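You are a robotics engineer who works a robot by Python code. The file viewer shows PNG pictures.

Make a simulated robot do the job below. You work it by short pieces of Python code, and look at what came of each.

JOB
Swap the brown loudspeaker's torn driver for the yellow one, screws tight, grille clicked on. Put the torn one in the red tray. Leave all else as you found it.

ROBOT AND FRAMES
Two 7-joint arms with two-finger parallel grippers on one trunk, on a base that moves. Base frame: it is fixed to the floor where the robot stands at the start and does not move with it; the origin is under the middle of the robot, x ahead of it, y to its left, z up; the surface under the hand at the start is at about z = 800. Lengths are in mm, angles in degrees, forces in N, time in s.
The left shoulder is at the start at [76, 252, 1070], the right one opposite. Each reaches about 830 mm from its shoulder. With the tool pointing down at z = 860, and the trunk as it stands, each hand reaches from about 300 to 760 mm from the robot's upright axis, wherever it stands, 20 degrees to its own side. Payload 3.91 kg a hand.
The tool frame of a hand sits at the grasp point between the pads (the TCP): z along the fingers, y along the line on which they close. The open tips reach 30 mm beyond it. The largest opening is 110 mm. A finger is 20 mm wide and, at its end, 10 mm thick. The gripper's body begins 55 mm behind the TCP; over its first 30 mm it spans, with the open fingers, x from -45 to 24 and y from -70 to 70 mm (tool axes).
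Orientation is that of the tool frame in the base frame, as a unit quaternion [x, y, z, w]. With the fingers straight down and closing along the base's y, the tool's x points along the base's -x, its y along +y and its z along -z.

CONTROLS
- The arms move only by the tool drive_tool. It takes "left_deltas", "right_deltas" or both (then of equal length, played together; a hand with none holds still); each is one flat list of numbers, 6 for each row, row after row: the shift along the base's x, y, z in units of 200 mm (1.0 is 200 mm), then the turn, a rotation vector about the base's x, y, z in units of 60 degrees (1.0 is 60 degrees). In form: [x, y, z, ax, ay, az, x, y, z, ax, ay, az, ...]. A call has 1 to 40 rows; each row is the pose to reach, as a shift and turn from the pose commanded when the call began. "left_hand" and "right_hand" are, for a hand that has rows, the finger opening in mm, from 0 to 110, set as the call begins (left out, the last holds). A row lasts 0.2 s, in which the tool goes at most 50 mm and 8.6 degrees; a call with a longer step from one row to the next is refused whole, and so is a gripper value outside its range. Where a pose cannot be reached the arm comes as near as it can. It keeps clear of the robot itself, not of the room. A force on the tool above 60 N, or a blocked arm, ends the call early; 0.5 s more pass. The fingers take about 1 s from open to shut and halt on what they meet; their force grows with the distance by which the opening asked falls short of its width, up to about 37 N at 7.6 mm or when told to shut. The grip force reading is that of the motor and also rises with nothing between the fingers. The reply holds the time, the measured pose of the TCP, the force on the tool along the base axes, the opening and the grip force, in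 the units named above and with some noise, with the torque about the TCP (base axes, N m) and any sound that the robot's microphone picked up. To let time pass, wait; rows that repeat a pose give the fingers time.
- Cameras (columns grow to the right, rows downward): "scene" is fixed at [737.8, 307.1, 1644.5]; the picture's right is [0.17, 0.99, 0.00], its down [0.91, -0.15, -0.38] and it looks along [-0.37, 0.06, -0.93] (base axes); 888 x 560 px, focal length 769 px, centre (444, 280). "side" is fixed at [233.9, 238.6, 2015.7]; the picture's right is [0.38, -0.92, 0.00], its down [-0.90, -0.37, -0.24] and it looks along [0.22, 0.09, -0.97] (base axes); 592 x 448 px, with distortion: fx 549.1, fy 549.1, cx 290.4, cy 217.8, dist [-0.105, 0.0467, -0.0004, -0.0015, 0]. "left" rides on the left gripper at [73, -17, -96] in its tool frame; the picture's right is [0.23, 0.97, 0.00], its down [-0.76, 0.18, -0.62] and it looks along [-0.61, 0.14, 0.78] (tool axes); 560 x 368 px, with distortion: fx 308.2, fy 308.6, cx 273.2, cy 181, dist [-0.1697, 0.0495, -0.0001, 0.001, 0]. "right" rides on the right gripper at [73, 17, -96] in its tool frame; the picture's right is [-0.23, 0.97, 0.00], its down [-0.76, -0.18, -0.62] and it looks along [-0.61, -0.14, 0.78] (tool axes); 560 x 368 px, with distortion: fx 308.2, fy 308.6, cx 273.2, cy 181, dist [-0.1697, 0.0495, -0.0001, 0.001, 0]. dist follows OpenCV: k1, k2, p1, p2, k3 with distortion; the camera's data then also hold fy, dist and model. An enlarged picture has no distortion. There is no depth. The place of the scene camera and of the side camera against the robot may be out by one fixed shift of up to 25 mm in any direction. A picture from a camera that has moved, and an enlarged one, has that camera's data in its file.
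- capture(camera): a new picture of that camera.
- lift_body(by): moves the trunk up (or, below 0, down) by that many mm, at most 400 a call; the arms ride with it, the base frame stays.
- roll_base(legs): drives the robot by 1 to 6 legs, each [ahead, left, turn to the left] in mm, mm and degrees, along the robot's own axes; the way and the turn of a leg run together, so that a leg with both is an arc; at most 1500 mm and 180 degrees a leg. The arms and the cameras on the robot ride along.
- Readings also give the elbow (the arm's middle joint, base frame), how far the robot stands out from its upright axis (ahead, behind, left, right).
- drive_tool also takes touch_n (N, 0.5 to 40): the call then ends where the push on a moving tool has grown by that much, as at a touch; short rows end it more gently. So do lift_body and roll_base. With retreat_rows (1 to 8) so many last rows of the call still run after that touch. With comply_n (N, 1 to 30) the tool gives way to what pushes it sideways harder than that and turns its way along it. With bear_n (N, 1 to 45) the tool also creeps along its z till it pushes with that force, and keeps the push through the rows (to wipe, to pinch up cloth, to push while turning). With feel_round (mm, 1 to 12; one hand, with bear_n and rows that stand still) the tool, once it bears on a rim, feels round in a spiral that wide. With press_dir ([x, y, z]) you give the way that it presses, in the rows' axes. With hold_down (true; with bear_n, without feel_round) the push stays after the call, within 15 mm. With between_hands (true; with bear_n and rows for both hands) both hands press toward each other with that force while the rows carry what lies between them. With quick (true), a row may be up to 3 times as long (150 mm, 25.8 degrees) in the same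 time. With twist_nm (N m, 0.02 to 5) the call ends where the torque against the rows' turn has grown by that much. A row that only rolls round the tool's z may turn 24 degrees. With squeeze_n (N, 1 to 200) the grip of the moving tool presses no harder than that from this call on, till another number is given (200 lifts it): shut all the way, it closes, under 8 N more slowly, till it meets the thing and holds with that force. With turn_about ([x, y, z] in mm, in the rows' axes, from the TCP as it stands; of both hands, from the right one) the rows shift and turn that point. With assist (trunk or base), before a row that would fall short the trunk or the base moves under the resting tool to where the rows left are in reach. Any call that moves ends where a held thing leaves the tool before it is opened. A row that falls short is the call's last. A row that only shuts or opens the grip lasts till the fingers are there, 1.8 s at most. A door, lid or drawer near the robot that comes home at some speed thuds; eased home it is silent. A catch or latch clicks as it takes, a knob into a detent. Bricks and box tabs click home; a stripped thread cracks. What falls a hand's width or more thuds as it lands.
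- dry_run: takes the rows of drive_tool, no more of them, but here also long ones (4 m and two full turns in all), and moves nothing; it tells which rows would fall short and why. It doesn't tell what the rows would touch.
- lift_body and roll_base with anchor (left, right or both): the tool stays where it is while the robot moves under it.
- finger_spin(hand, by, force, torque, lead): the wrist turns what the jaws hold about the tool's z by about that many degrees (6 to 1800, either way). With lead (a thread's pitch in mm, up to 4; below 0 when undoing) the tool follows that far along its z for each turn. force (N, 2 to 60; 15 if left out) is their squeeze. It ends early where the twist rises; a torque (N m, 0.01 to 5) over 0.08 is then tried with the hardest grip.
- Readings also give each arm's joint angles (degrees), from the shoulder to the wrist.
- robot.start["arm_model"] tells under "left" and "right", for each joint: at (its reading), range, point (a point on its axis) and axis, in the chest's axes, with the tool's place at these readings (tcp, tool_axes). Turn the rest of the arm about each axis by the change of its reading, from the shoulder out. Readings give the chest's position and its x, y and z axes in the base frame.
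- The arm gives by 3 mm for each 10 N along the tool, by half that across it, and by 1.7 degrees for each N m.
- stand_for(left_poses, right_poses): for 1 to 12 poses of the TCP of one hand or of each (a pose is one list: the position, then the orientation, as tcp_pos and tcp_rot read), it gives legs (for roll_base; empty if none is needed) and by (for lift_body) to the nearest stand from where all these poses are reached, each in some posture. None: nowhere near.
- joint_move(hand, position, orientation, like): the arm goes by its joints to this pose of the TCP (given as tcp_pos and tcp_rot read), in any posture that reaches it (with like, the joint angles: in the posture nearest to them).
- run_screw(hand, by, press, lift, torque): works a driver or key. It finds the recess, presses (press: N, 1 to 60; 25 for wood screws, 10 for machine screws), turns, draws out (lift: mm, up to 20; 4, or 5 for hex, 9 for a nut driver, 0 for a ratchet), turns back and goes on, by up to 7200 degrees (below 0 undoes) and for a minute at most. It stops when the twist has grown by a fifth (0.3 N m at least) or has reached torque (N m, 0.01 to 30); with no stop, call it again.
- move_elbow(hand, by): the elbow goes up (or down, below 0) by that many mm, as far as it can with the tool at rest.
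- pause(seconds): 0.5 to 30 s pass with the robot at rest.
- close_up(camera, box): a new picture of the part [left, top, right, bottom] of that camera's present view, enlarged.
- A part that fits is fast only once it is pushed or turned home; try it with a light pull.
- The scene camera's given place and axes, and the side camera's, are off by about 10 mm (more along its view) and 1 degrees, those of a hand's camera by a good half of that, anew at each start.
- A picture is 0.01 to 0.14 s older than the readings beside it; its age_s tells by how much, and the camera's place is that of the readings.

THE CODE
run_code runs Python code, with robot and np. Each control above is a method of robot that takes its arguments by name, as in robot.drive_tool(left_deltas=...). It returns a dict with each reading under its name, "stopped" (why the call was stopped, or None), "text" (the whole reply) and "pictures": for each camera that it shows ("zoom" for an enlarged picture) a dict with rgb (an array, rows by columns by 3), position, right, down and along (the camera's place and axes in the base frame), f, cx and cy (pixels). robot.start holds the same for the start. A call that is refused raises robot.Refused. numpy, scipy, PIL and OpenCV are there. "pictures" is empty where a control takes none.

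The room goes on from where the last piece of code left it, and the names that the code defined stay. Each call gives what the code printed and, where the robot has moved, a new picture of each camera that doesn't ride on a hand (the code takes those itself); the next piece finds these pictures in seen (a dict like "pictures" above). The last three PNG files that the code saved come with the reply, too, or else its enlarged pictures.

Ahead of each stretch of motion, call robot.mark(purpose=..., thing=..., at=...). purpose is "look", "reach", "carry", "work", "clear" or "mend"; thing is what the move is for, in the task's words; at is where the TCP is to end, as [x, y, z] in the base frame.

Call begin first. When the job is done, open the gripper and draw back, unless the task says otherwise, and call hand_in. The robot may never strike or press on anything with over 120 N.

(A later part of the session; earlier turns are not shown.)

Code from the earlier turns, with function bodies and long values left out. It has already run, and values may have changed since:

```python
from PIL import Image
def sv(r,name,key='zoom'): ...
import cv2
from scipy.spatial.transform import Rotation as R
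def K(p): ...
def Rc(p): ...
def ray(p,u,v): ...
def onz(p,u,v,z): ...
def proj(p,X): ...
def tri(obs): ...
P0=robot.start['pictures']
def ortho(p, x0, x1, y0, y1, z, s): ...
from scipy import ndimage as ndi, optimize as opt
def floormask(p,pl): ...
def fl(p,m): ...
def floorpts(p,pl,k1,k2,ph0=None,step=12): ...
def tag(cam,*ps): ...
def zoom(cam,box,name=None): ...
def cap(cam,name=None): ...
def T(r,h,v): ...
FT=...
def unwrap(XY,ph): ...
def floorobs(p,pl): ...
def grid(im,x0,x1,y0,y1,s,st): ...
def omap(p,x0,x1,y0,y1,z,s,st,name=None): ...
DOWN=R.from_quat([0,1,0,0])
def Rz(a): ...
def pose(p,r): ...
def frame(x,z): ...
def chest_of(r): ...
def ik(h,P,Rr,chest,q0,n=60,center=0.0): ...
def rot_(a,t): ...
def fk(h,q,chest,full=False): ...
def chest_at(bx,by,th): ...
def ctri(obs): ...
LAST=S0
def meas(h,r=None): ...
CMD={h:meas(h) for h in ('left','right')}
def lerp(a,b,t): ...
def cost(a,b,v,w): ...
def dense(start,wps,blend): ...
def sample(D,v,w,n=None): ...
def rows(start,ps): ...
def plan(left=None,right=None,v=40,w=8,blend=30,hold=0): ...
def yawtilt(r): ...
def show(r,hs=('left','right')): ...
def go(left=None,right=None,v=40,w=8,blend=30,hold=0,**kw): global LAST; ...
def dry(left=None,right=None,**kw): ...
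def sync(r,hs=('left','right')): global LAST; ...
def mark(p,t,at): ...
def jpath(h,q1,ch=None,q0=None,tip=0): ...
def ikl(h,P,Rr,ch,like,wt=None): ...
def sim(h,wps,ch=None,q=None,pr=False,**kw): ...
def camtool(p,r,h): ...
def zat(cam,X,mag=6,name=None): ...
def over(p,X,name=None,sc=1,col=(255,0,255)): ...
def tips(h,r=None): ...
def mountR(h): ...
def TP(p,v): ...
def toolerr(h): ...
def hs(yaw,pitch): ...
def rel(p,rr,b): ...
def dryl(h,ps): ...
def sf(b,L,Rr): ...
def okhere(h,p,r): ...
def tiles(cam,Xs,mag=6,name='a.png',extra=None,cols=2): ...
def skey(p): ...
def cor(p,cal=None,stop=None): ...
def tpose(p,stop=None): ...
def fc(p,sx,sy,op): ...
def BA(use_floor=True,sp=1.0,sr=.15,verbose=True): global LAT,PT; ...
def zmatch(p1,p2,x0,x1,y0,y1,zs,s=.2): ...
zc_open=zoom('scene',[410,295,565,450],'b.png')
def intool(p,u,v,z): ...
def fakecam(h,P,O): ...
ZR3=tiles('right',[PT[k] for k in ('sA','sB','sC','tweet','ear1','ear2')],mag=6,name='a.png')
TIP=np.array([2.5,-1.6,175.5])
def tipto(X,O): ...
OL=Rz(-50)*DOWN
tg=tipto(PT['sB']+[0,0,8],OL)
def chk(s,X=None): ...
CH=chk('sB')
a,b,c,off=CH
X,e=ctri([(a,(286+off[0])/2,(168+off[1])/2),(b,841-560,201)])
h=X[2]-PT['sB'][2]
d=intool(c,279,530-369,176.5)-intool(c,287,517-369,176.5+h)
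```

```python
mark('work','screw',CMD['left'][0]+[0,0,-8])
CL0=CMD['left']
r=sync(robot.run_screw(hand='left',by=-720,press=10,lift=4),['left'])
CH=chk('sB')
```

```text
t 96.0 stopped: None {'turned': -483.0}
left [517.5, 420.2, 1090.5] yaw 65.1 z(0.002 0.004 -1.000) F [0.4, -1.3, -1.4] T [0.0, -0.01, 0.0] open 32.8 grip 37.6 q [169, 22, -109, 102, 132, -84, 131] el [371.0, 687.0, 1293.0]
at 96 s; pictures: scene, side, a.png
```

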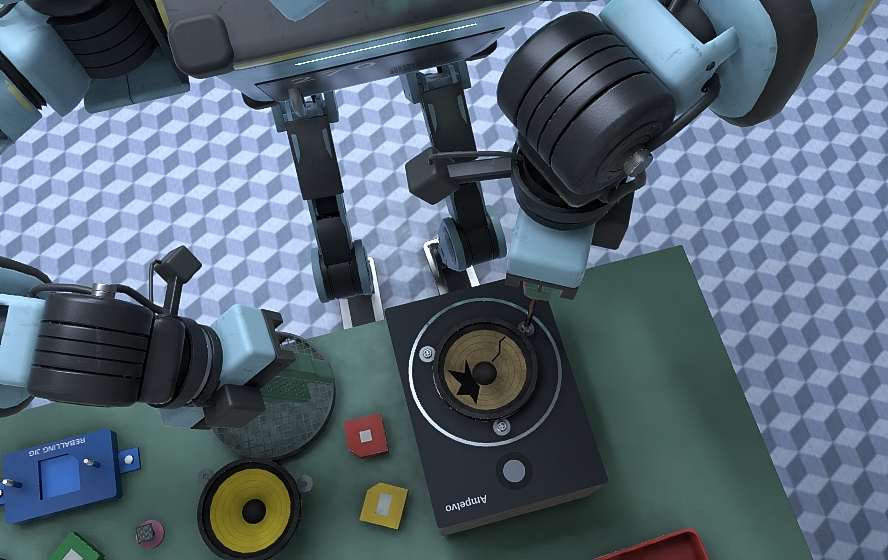

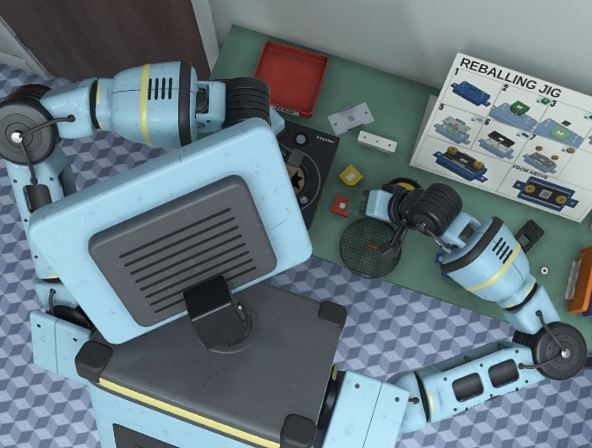

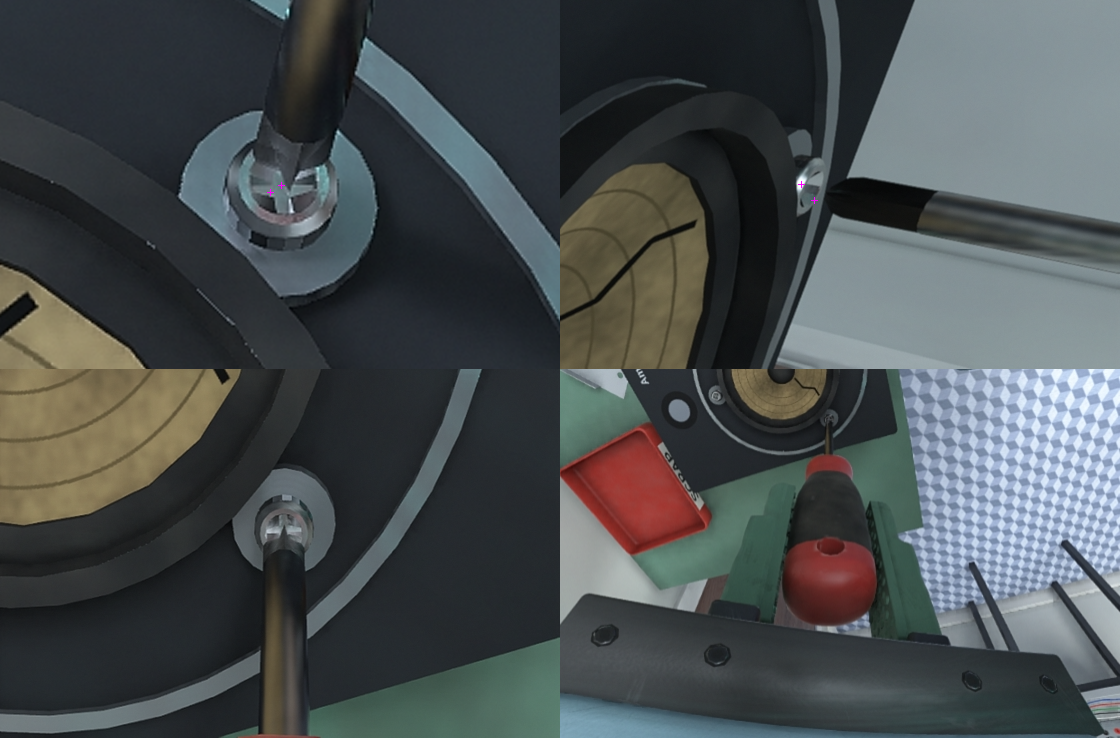

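```python
print(r['text'][-400:])
P,O=toolerr('left');Pm,Om=meas('left');CMD['left']=lerp((P,O),(Pm,Om),.5)
a,b,c,off=CH
X,e=ctri([(a,(287+off[0])/2,(180+off[1])/2),(b,827-560,194)]);print('tip',X,e,X-PT['sB'],CMD['left'][1].inv().apply(X-CMD['left'][0]))
X2,e=ctri([(a,(283+off[0])/2,(184+off[1])/2),(b,811-560,186)]);print('head',X2-PT['sB'],e)
TIP=np.array([1.9,-.5,176.])
def rollrows(total,step=22.5,pre=(),dz=0):
    n=int(np.ceil(abs(total)/step));z=CMD['left'][1].apply([0,0,-1]);o=[]
    for i in range(1,n+1): o+=[0,0,dz/200]+list(z*total*i/n/60)
    return [float(x) for x in o]
try: print(robot.dry_run(left_deltas=rollrows(-270),turn_about=CMD['left'][1].apply(TIP).tolist())['text'])
except Exception as e: print(e);print(robot.dry_run(left_deltas=rollrows(-270))['text'])
```

```text
1.8
right_grip_force: 0.0
right_joint angles: [119.5, 59.5, -77.7, 124.4, -72.7, 66.6, -126.2]
right_elbow: [407.1, -181.6, 1065.2]
trunk travel left (down, up): [-331.0, 183.0]
robot x, y, heading: [96.2, 320.3, 4.8]
stands out: [488.0, 310.0, 415.0, 592.0]
chest position: [155.0, 324.9, 1078.7]
chest axes: [[0.8466, 0.065, -0.5283], [-0.0765, 0.9971, 0.0], [0.5268, 0.0404, 0.849]]
turned: -483.0
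left camera-derived TCP [ 517.63  420.98 1089.29] minus reading [ 0.13  0.78 -1.21] [ 0.15  0.07 -0.  ] minus cmd [ 0.13  0.78 -1.21] [ 0.15  0.07 -0.  ]
tip [517.66 419.5  915.79] [0.2, 0.2] [ 0.86 -0.04  4.48] [  1.88  -0.66 174.1 ]
head [0.2  0.04 1.5 ] [0.2, 0.2]
every row is in reach
at 96 s; pictures: scene, side
```

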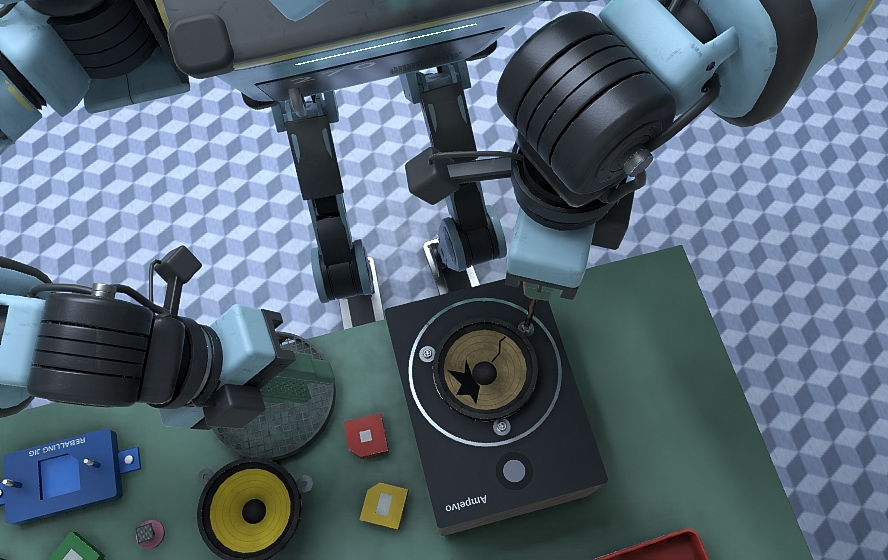

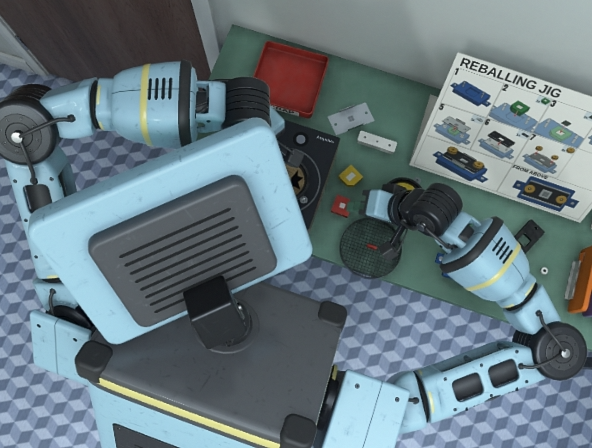

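```python
TIP=np.array([1.9,-.6,174.6])
def tipnow(): return CMD['left'][0]+CMD['left'][1].apply(TIP)
def lroll(seq,quiet=False,**kw):
    # seq: list of (tip shift xyz, roll angle about the upward tool axis)
    global LAST
    P,O=CMD['left'];z=O.apply([0,0,-1]);tp=tipnow()
    d=[float(x) for s,a in seq for x in np.r_[np.array(s,float)/200,z*a/60]]
    r=robot.drive_tool(left_deltas=d,turn_about=O.apply(TIP).tolist(),**kw);LAST=r
    s,a=seq[-1];O2=R.from_rotvec(z*np.radians(a))*O;tp=tp+s
    if r['stopped']:
        da=(meas('left')[1]*O2.inv()).as_rotvec()@z;O2=R.from_rotvec(z*da)*O2
    if r['stopped'] or 'bear_n' in kw:
        tp[2]=(meas('left')[0][2]+tpose(cap('left'))[0][2])/2-TIP[2]
    CMD['left']=(tp-O2.apply(TIP),O2)
    if not quiet: show(r,['left']);print('  tip',tp)
    return r
def turnseq(total,s0=(0,0,0),s1=None,step=22.6):
    n=int(np.ceil(abs(total)/step));s0=np.array(s0,float);s1=s0 if s1 is None else np.array(s1,float)
    return [(s0+(s1-s0)*i/n,total*i/n) for i in range(1,n+1)]
r=lroll(turnseq(-270))
CH=chk('sB')
```

```text
t 98.9 stopped: None {"left joints allow a turn about the tool's z of": [50.0, -310.0]}
left [515.0, 419.2, 1089.6] yaw 155.4 z(0.000 0.000 -1.000) F [-0.6, -0.9, -1.0] T [0.01, 0.0, 0.02] open 32.8 grip 36.6 q [143, 23, -77, 102, 114, -106, -124] el [439.0, 704.0, 1185.0]
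  tip [517.6  419.51 915.28]
at 99 s; pictures: scene, side, a.png
```

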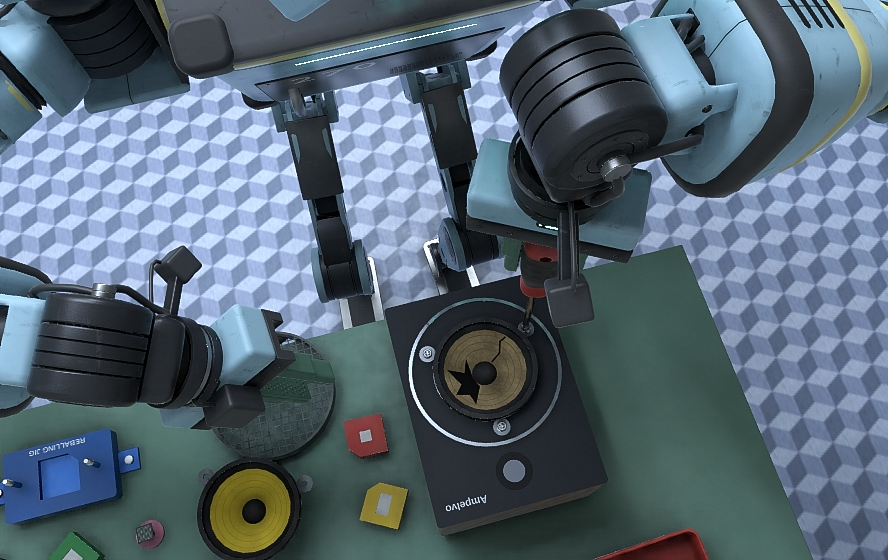

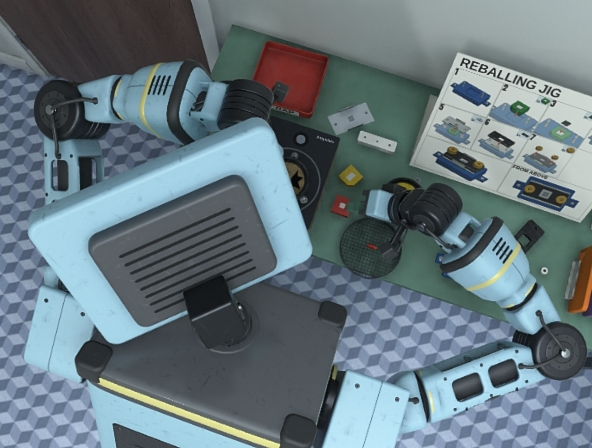

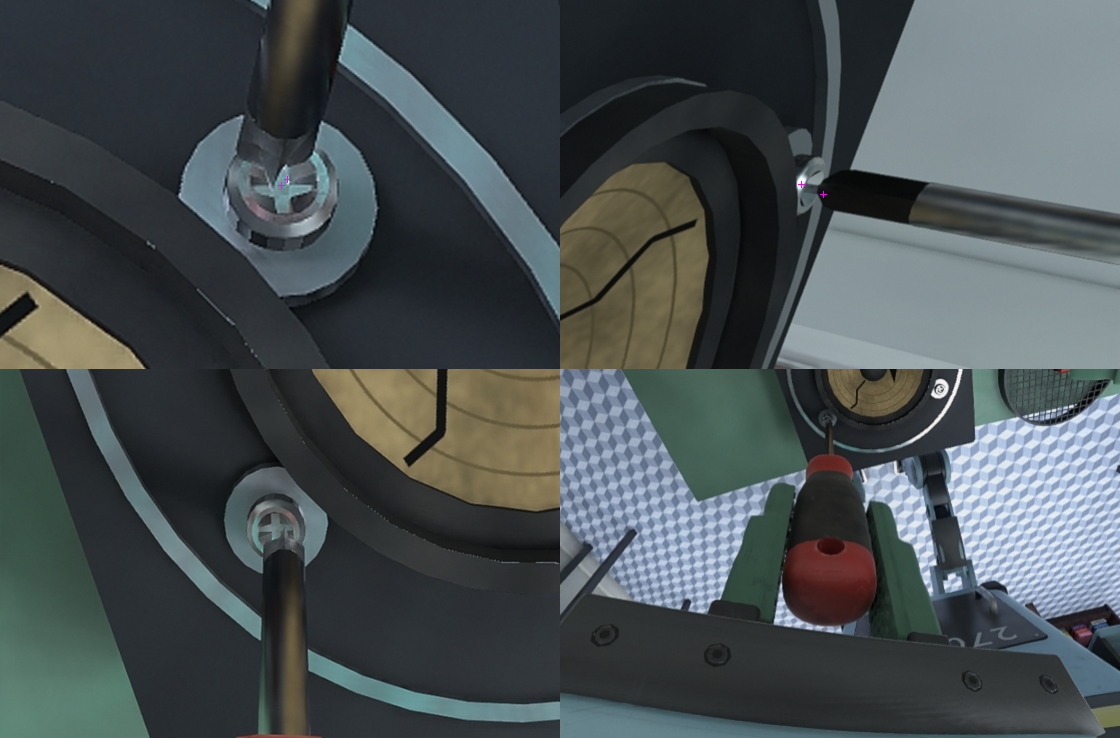

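```python
TIP=np.array([1.3,-.4,174.8])
def settip(X): CMD['left']=(np.array(X,float)-CMD['left'][1].apply(TIP),CMD['left'][1])
settip(PT['sB']+[-.7,-.9,3.6])
s=np.array([.7,.9,0])
r=lroll([(s,0)]*3+turnseq(270,s),bear_n=8)
CH=chk('sB')
```

```text
t 103.1 stopped: None {"left joints allow a turn about the tool's z of": [320.0, -40.0]}
left [515.4, 421.8, 1087.1] yaw 65.1 z(0.005 0.003 -1.000) F [0.4, -1.0, 7.7] T [-0.06, -0.02, 0.01] open 32.8 grip 37.4 q [166, 23, -106, 103, 130, -85, 133] el [379.0, 698.0, 1283.0]
  tip [516.8  419.54 911.23]
at 103 s; pictures: scene, side, a.png
```

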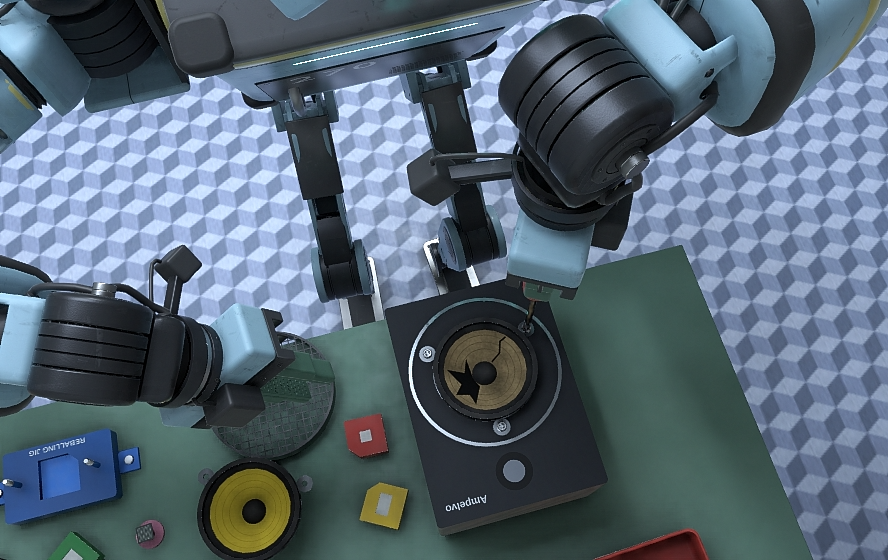

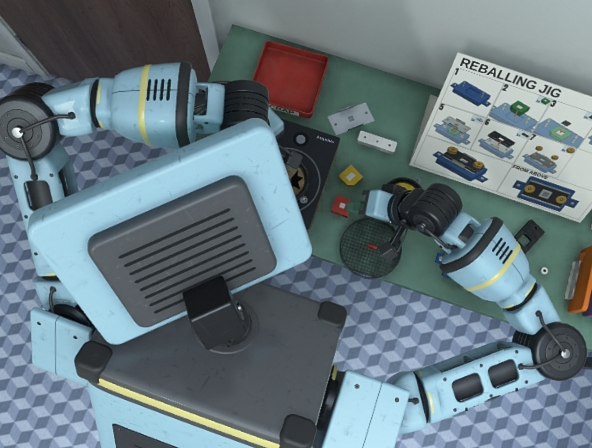

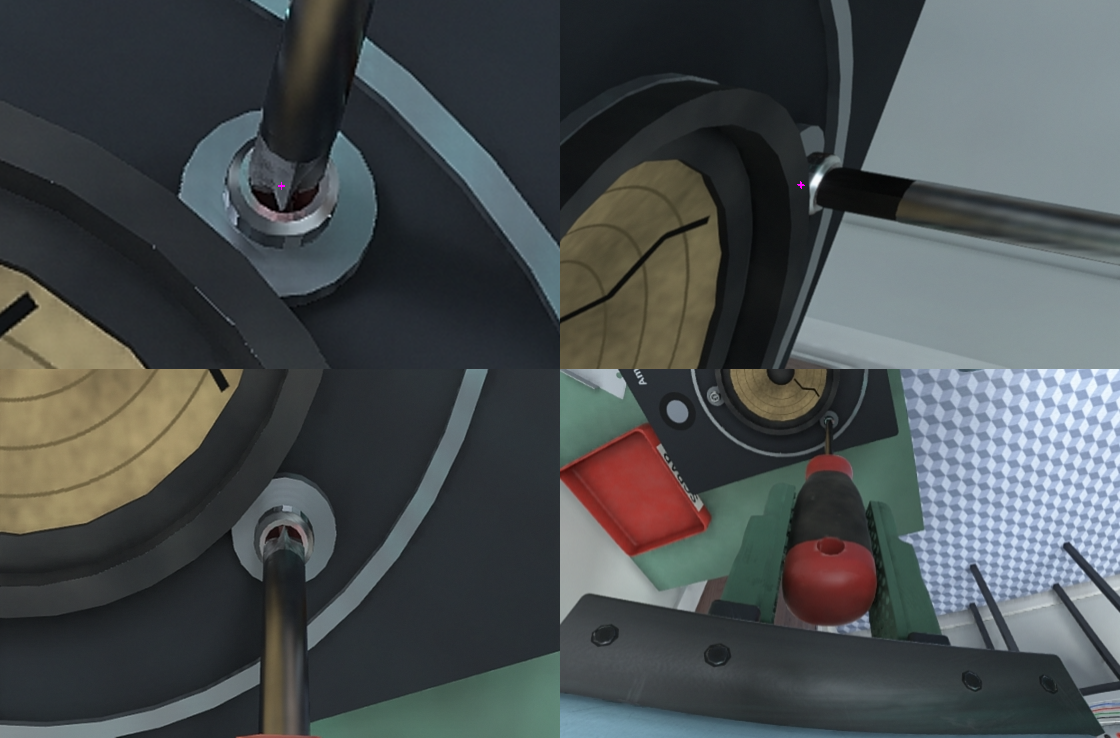

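```python
def boxfor(p,X,mag=6):
    H,W=p['rgb'].shape[:2];u,v=proj(cor(p),X)[0];w,h=W/mag/2,H/mag/2
    u=np.clip(u,w,W-w);v=np.clip(v,h,H-h);return [u-w,v-h,u+w,v+h]
pr=cap('right');RBOX={s:boxfor(pr,PT[s]+[0,0,5]) for s in ('sA','sB','sC')};SBOX={s:boxfor(P0['scene'],PT[s]) for s in RBOX}
def snap(s):
    a=zoom('scene',SBOX[s]);b=zoom('right',RBOX[s]);c=zoom('left',[222,25,315,86])
    u,v=proj(cor(a),PT[s])[0].astype(int)
    f=lambda im:cv2.resize(im,(280,280),interpolation=cv2.INTER_CUBIC)
    return np.vstack([f(a['rgb'][v-70:v+70,u-70:u+70]),f(b['rgb'][115:255,200:340] if s!='sA' else b['rgb'][85:285,170:370]),f(c['rgb'][90:230,212:352])])
def strip(L,name='a.png'): Image.fromarray(np.hstack(L)).save(name)
def windback(total,lift=7,quiet=True):
    s=np.array([0,0,lift]);return lroll([(s,0),(s,0)]+turnseq(total,s),quiet=quiet)
def stroke(total,F=8,s=(0,0,0),pre=3,**kw):
    s=np.array(s,float);r=lroll([(s,0)]*pre+turnseq(total,s),bear_n=F,quiet=True,**kw)
    print('t',r['time_s'],'tip',tipnow(),'F',r['left_ft_force'],'T',r['left_ft_torque'],r['stopped'],r.get('heard'));return r
SN=[]
for i in range(2):
    r=windback(-270);print(r.get('heard'));SN.append(snap('sB'))
    stroke(270);SN.append(snap('sB'))
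strip(SN)
```

```text
None
t 110.5 tip [516.8  419.54 911.05] F [0.3, -0.3, 9.3] T [0.05, -0.08, 0.0] None None
None
t 117.9 tip [516.8  419.54 912.48] F [-0.2, -0.3, 6.6] T [-0.11, 0.05, -0.05] None None
at 118 s; pictures: scene, side, a.png
```

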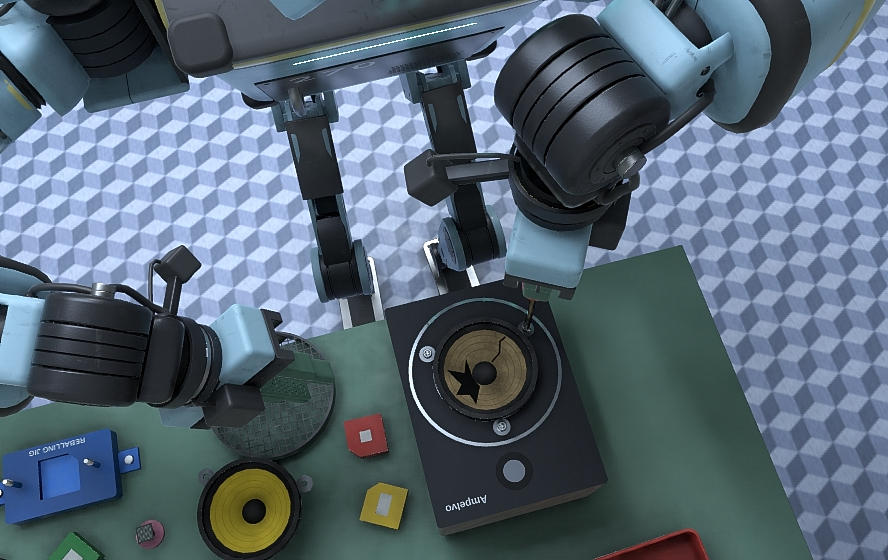

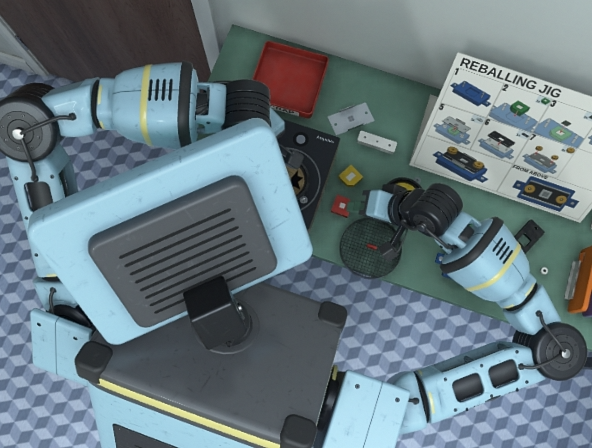

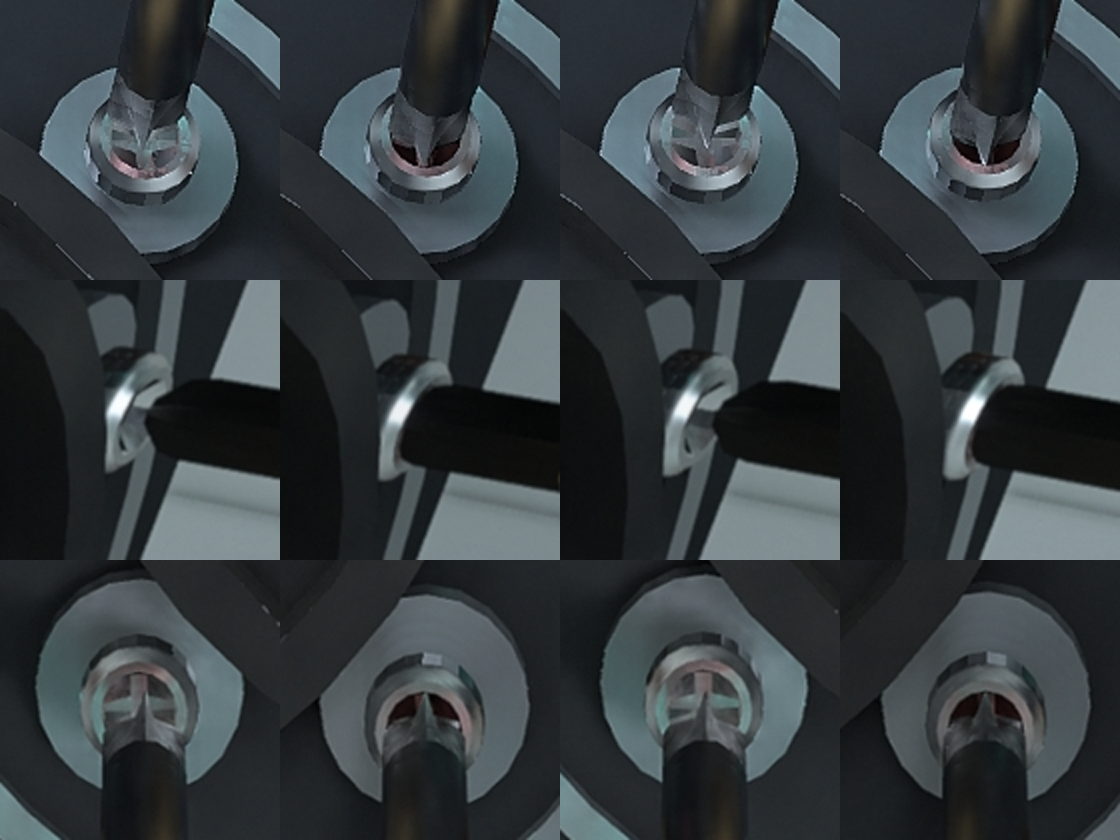

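```python
def polar(p,X,rs,angs):
    Rr,A=np.meshgrid(rs,np.radians(angs));pts=X+np.stack([Rr*np.cos(A),Rr*np.sin(A),0*A],-1).reshape(-1,3)
    uv=proj(cor(p),pts);return ndi.map_coordinates(p['rgb'].astype(float).mean(2),[uv[:,1],uv[:,0]],order=1).reshape(A.shape)
def headrise(p,ref,s,zref=0):
    d=P0['scene']['position']-PT[s];a0=np.degrees(np.arctan2(d[1],d[0]));angs=np.arange(a0-70,a0+71,4);rs=np.arange(2.9,4.9,.1)
    def g(p,z):
        m=np.diff(polar(p,PT[s]+[0,0,z],rs,angs),axis=1);return (m/np.linalg.norm(m)).ravel()
    r0=g(ref,zref);zs=np.arange(-1,12,.05);c=[r0@g(p,z) for z in zs];return round(float(zs[np.argmax(c)]),2),round(max(c),2)
REF={'sA':zoom('scene',SBOX['sA']),'sC':zoom('scene',SBOX['sC']),'sB':zc_open}
print(headrise(a,REF['sB'],'sB'),headrise(CH[0],REF['sB'],'sB'))
prev=zoom('scene',SBOX['sB']);h=headrise(prev,REF['sB'],'sB');print(h);h=h[0]
SN=[]
for i in range(2):
    r=windback(-270);print(r.get('heard'));SN.append(snap('sB'))
    stroke(270);SN.append(snap('sB'))
    cur=zoom('scene',SBOX['sB']);h2=headrise(cur,prev,'sB',h);print('rise',h2,headrise(cur,REF['sB'],'sB'));prev=cur
    if h2[0]-h<.3: break
    h=h2[0]
strip(SN)
```

```text
(1.2, np.float64(0.65)) (1.8, np.float64(0.53))
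(2.8, np.float64(0.47))
None
t 125.3 tip [516.8  419.54 912.59] F [-0.1, 0.9, 7.1] T [-0.03, -0.08, -0.01] None None
rise (3.35, np.float64(0.87)) (3.3, np.float64(0.38))
None
t 132.7 tip [516.8  419.54 912.95] F [-0.1, 0.1, 8.5] T [0.01, -0.05, 0.0] None None
rise (4.35, np.float64(0.83)) (4.2, np.float64(0.37))
at 133 s; pictures: scene, side, a.png
```

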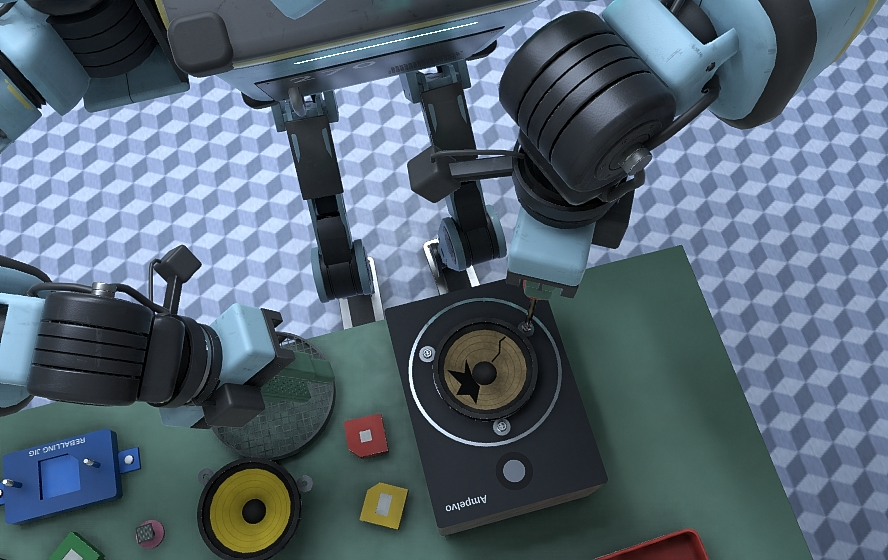

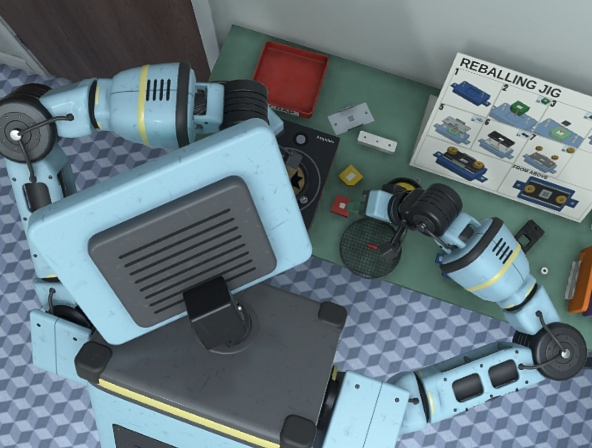

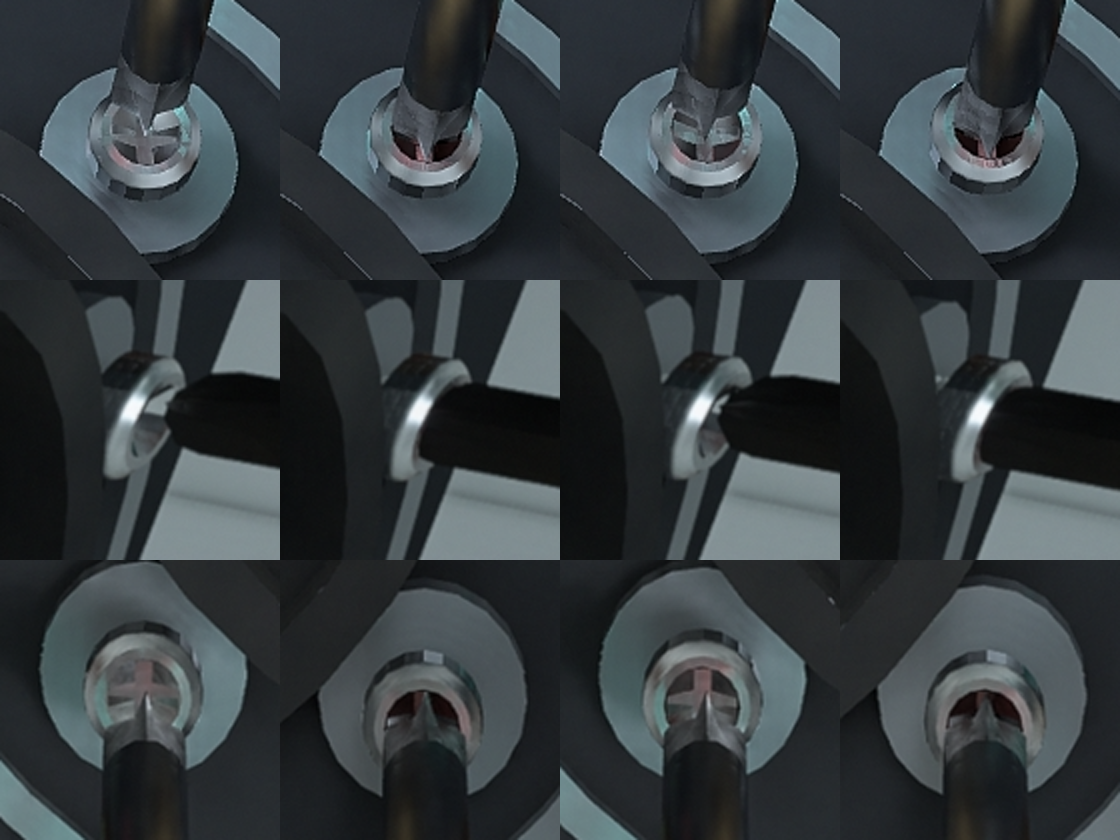

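```python
SN=[]
for i in range(2):
    r=windback(-270);print(r.get('heard'));SN.append(snap('sB'))
    stroke(270,F=6);SN.append(snap('sB'))
    cur=zoom('scene',SBOX['sB']);h2=headrise(cur,prev,'sB',h);print('rise',h2,headrise(cur,REF['sB'],'sB'));prev=cur
    if h2[0]-h<.25: break
    h=h2[0]
strip(SN)
```

```text
None
t 140.2 tip [516.8  419.54 912.66] F [0.2, 1.0, 6.0] T [0.05, -0.14, -0.03] None None
rise (5.1, np.float64(0.26)) (5.05, np.float64(0.17))
None
t 147.8 tip [516.8  419.54 912.99] F [0.9, 0.1, 2.1] T [0.0, -0.14, 0.01] None None
rise (5.35, np.float64(0.59)) (5.15, np.float64(0.15))
at 148 s; pictures: scene, side, a.png
```

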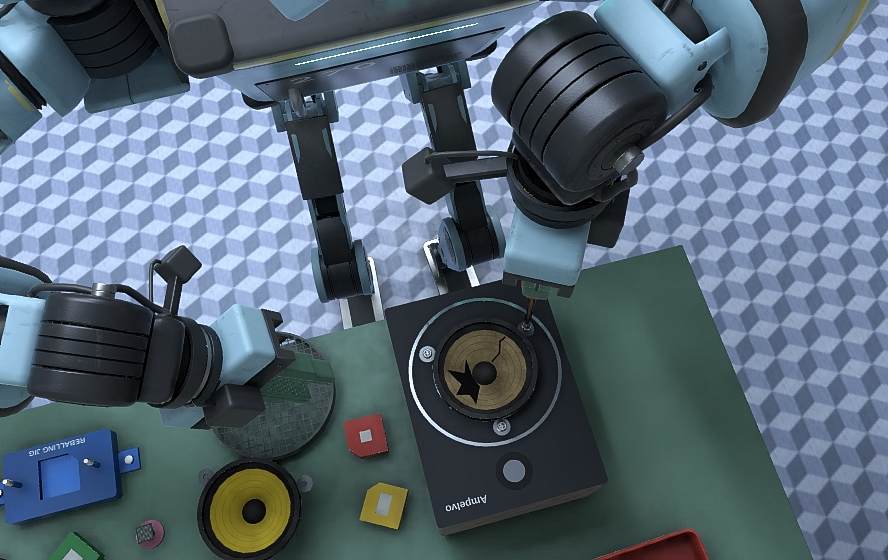

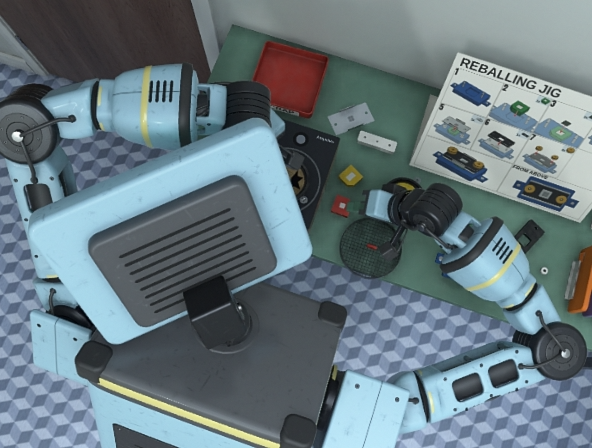

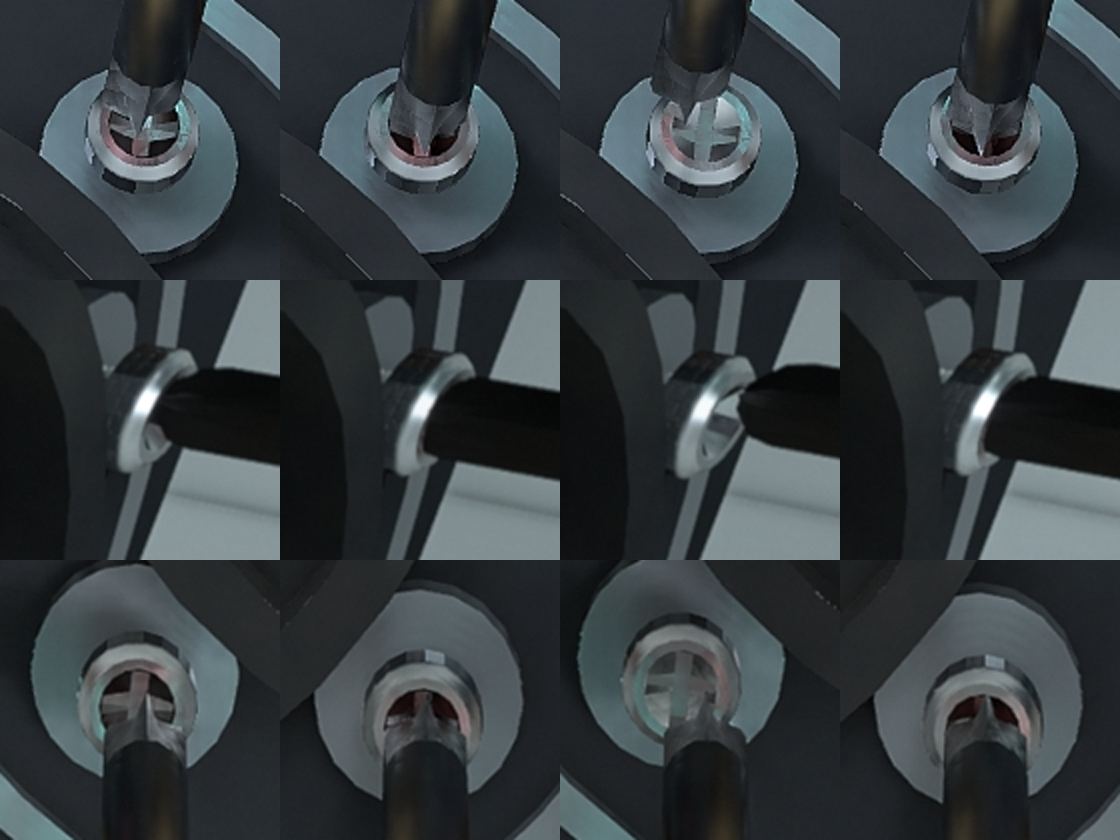

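```python
def headview(p,X,r=9,s=.05): return ortho(cor(p),X[0]-r,X[0]+r,X[1]-r,X[1]+r,X[2],s)[:int(2*r/s)-1,:int(2*r/s)-1]
strip([headview(a,PT['sB']+[0,0,1.1]),headview(REF['sC'],PT['sC']),headview(REF['sA'],PT['sA'])])
def recess(p,X):
    angs=np.arange(0,360,3);m=polar(p,X-[0,0,.7],np.arange(1.3,2.5,.15),angs).mean(1)
    c=(m*np.exp(4j*np.radians(angs))).mean();return round(float(np.degrees(np.angle(c))/4%90),1),round(float(abs(c)),1)
print(recess(a,PT['sB']+[0,0,1.1]),recess(REF['sC'],PT['sC']),recess(REF['sA'],PT['sA']))
```

```text
(89.7, 6.8) (3.3, 16.7) (1.8, 17.2)
at 148 s; pictures: a.png
```

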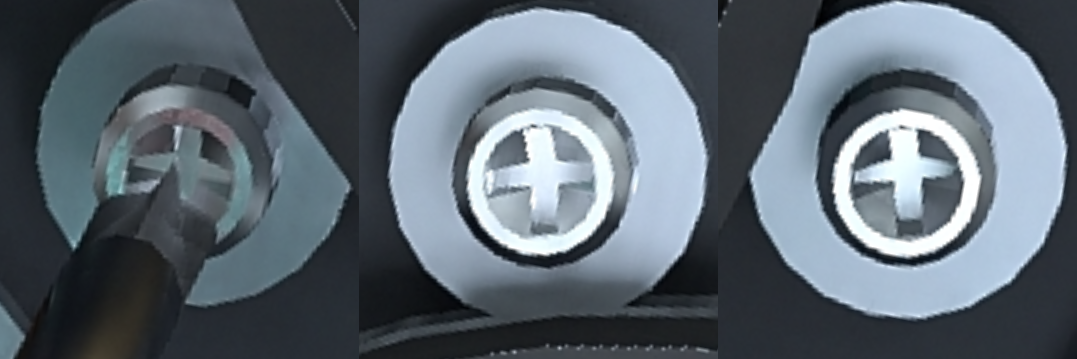

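```python
def latcorr(r=None):
    Tq=np.array((r or LAST)['left_ft_torque']);return np.array([-Tq[1],Tq[0],0])/0.175*1.0
def hop(X,total,up=16):
    d=np.array(X)-tipnow()+latcorr()*(LAST['left_ft_force'][2]>1)
    if LAST['left_ft_force'][2]>1: d[2]+=(LAST['left_ft_force'][2]+1)*.3
    n=int(np.ceil(abs(total)/22.6));seq=[(np.array([0,0,6.]),0),(np.array([0,0,12.]),0)]
    for i in range(1,n+1):
        t=i/n;sm=min(1,t*1.15);sm=sm*sm*(3-2*sm);z=12+(up-12)*min(1,t*4) if t<.7 else up+(d[2]-up)*(t-.7)/.3
        seq.append((np.array([d[0]*sm,d[1]*sm,z]),total*t))
    return lroll(seq)
mark('reach','screw',PT['sC']+[0,0,180])
r=hop(PT['sC']+[0,0,4.5],-266);settip(PT['sC']+[0,0,4.5])
CH=chk('sC');zoom('right',RBOX['sB'],'b.png');
```

```text
Traceback (most recent call last):
  File "code58", line 13, in <module>
    r=hop(PT['sC']+[0,0,4.5],-266);settip(PT['sC']+[0,0,4.5])
  File "code58", line 11, in hop
    return lroll(seq)
  File "code52", line 9, in lroll
    r=robot.drive_tool(left_deltas=d,turn_about=O.apply(TIP).tolist(),**kw);LAST=r
Refused: row 3 steps farther than a row can; nothing moved
at 148 s; pictures: scene, side
```

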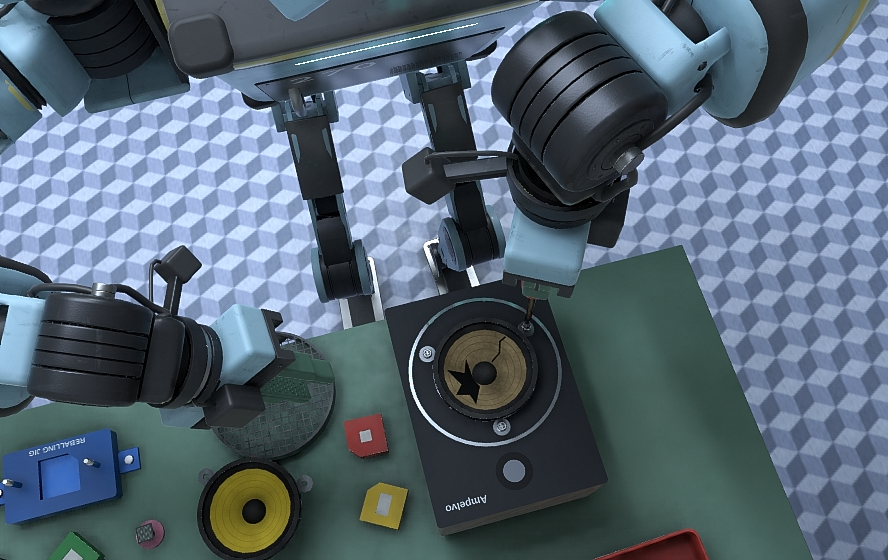

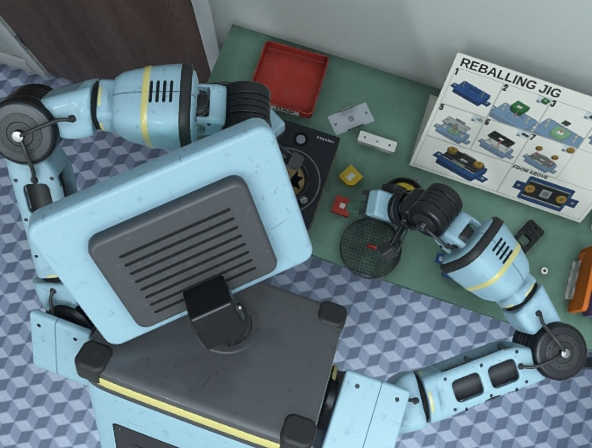

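```python
def hop(X,total,up=16,nt=6):
    pressed=LAST['left_ft_force'][2]>.5
    d=np.array(X)-tipnow()+latcorr()*pressed
    if pressed: d[2]+=(LAST['left_ft_force'][2]+1)*.3
    seq=[(np.array([0,0,5.]),0),(np.array([0,0,12.]),0)];sg=np.sign(total);st=min(8.4,abs(total)/nt)
    for i in range(1,nt+1):
        t=i/nt;sm=min(1,t*1.15);sm=sm*sm*(3-2*sm);z=max(up,d[2]) if i<nt else d[2]
        seq.append((np.array([d[0]*sm,d[1]*sm,z]),sg*st*i))
    rest=total-sg*st*nt
    if abs(rest)>.5: seq+=[(d,sg*st*nt+a) for s,a in turnseq(rest)]
    r=lroll(seq);settip(X);return r
r=hop(PT['sC']+[0,0,5],-266)
CH=chk('sC');zoom('right',RBOX['sB'],'b.png');
```

```text
t 151.9 stopped: None {"left joints allow a turn about the tool's z of": [40.0, -320.0]}
left [602.8, 376.7, 1089.8] yaw 159.3 z(-0.002 0.000 -1.000) F [0.1, -0.2, -0.8] T [0.03, 0.03, 0.0] open 32.7 grip 37.6 q [145, 11, -85, 77, 110, -104, -135] el [455.0, 632.0, 1202.0]
  tip [606.44 376.44 917.03]
at 152 s; pictures: scene, side, a.png, b.png
```

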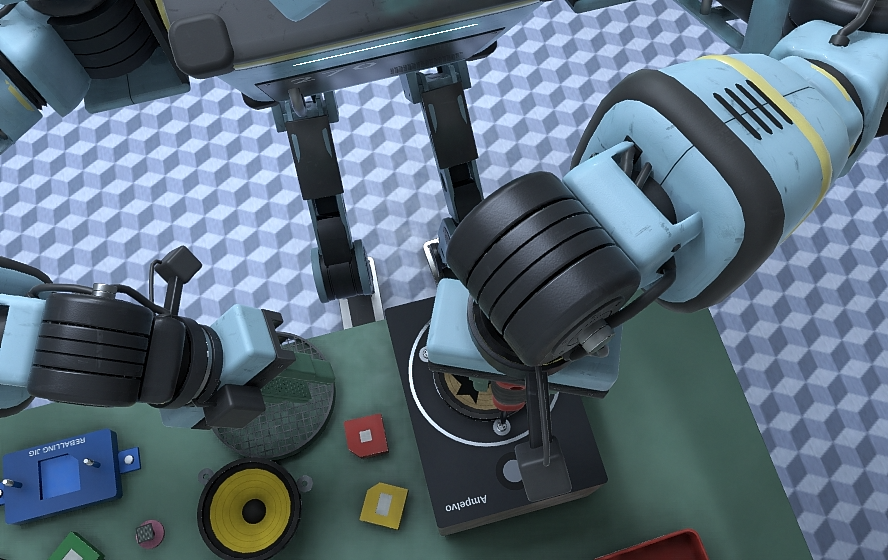

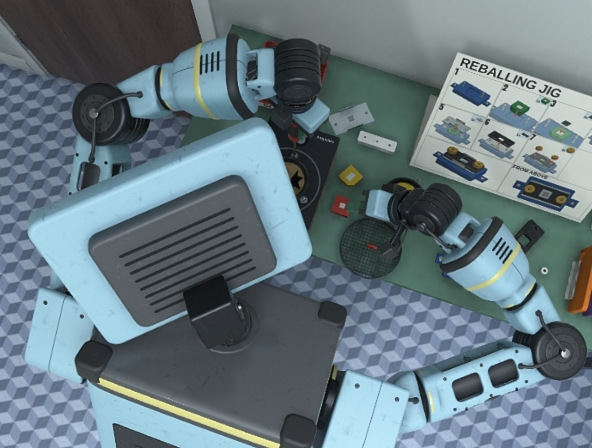

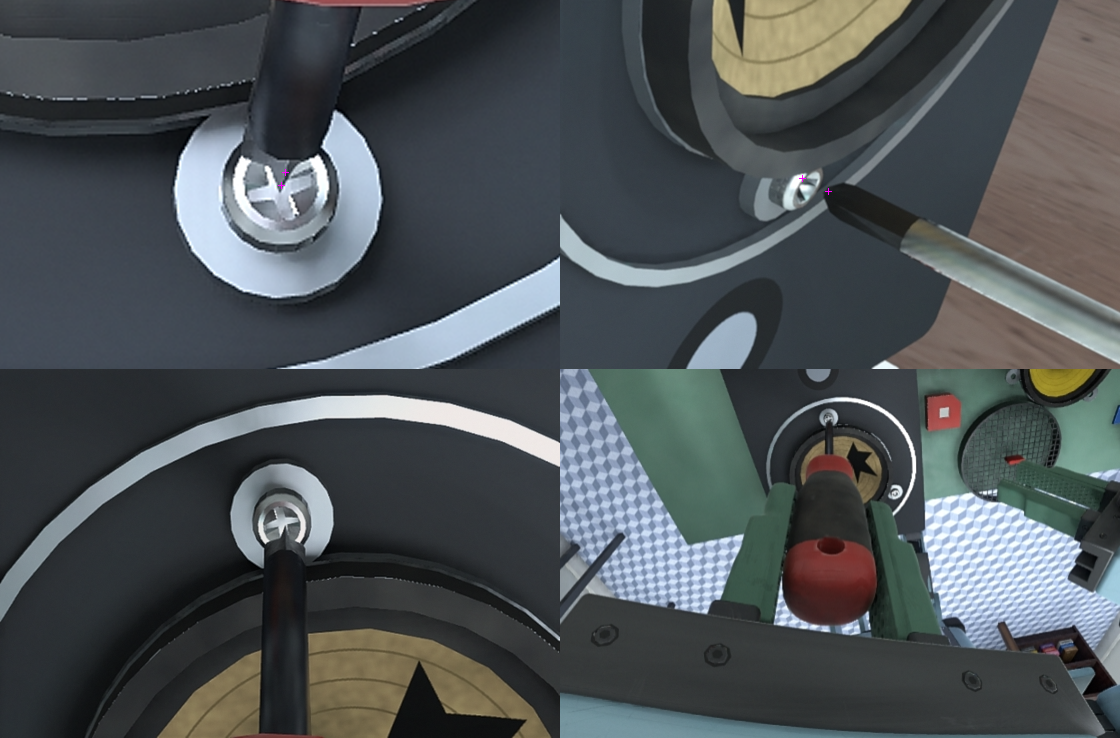

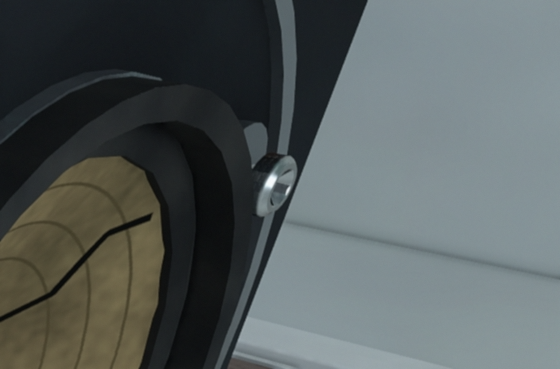

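```python
mark('work','screw',PT['sC']+[0,0,172])
z3_=np.zeros(3)
r=lroll([(z3_,0)]*4+turnseq(40,step=6),bear_n=14,twist_nm=1.6)
strip([snap('sC')])
```

```text
t 154.6 stopped: None {"left joints allow a turn about the tool's z of": [80.0, -280.0]}
left [604.7, 375.4, 1083.9] yaw -160.7 z(0.004 -0.001 -1.000) F [0.2, 1.1, 12.9] T [0.12, -0.05, -0.05] open 32.7 grip 36.8 q [145, 11, -87, 78, 111, -102, -95] el [454.0, 636.0, 1199.0]
  tip [605.64 376.44 908.61]
at 155 s; pictures: scene, side, a.png
```

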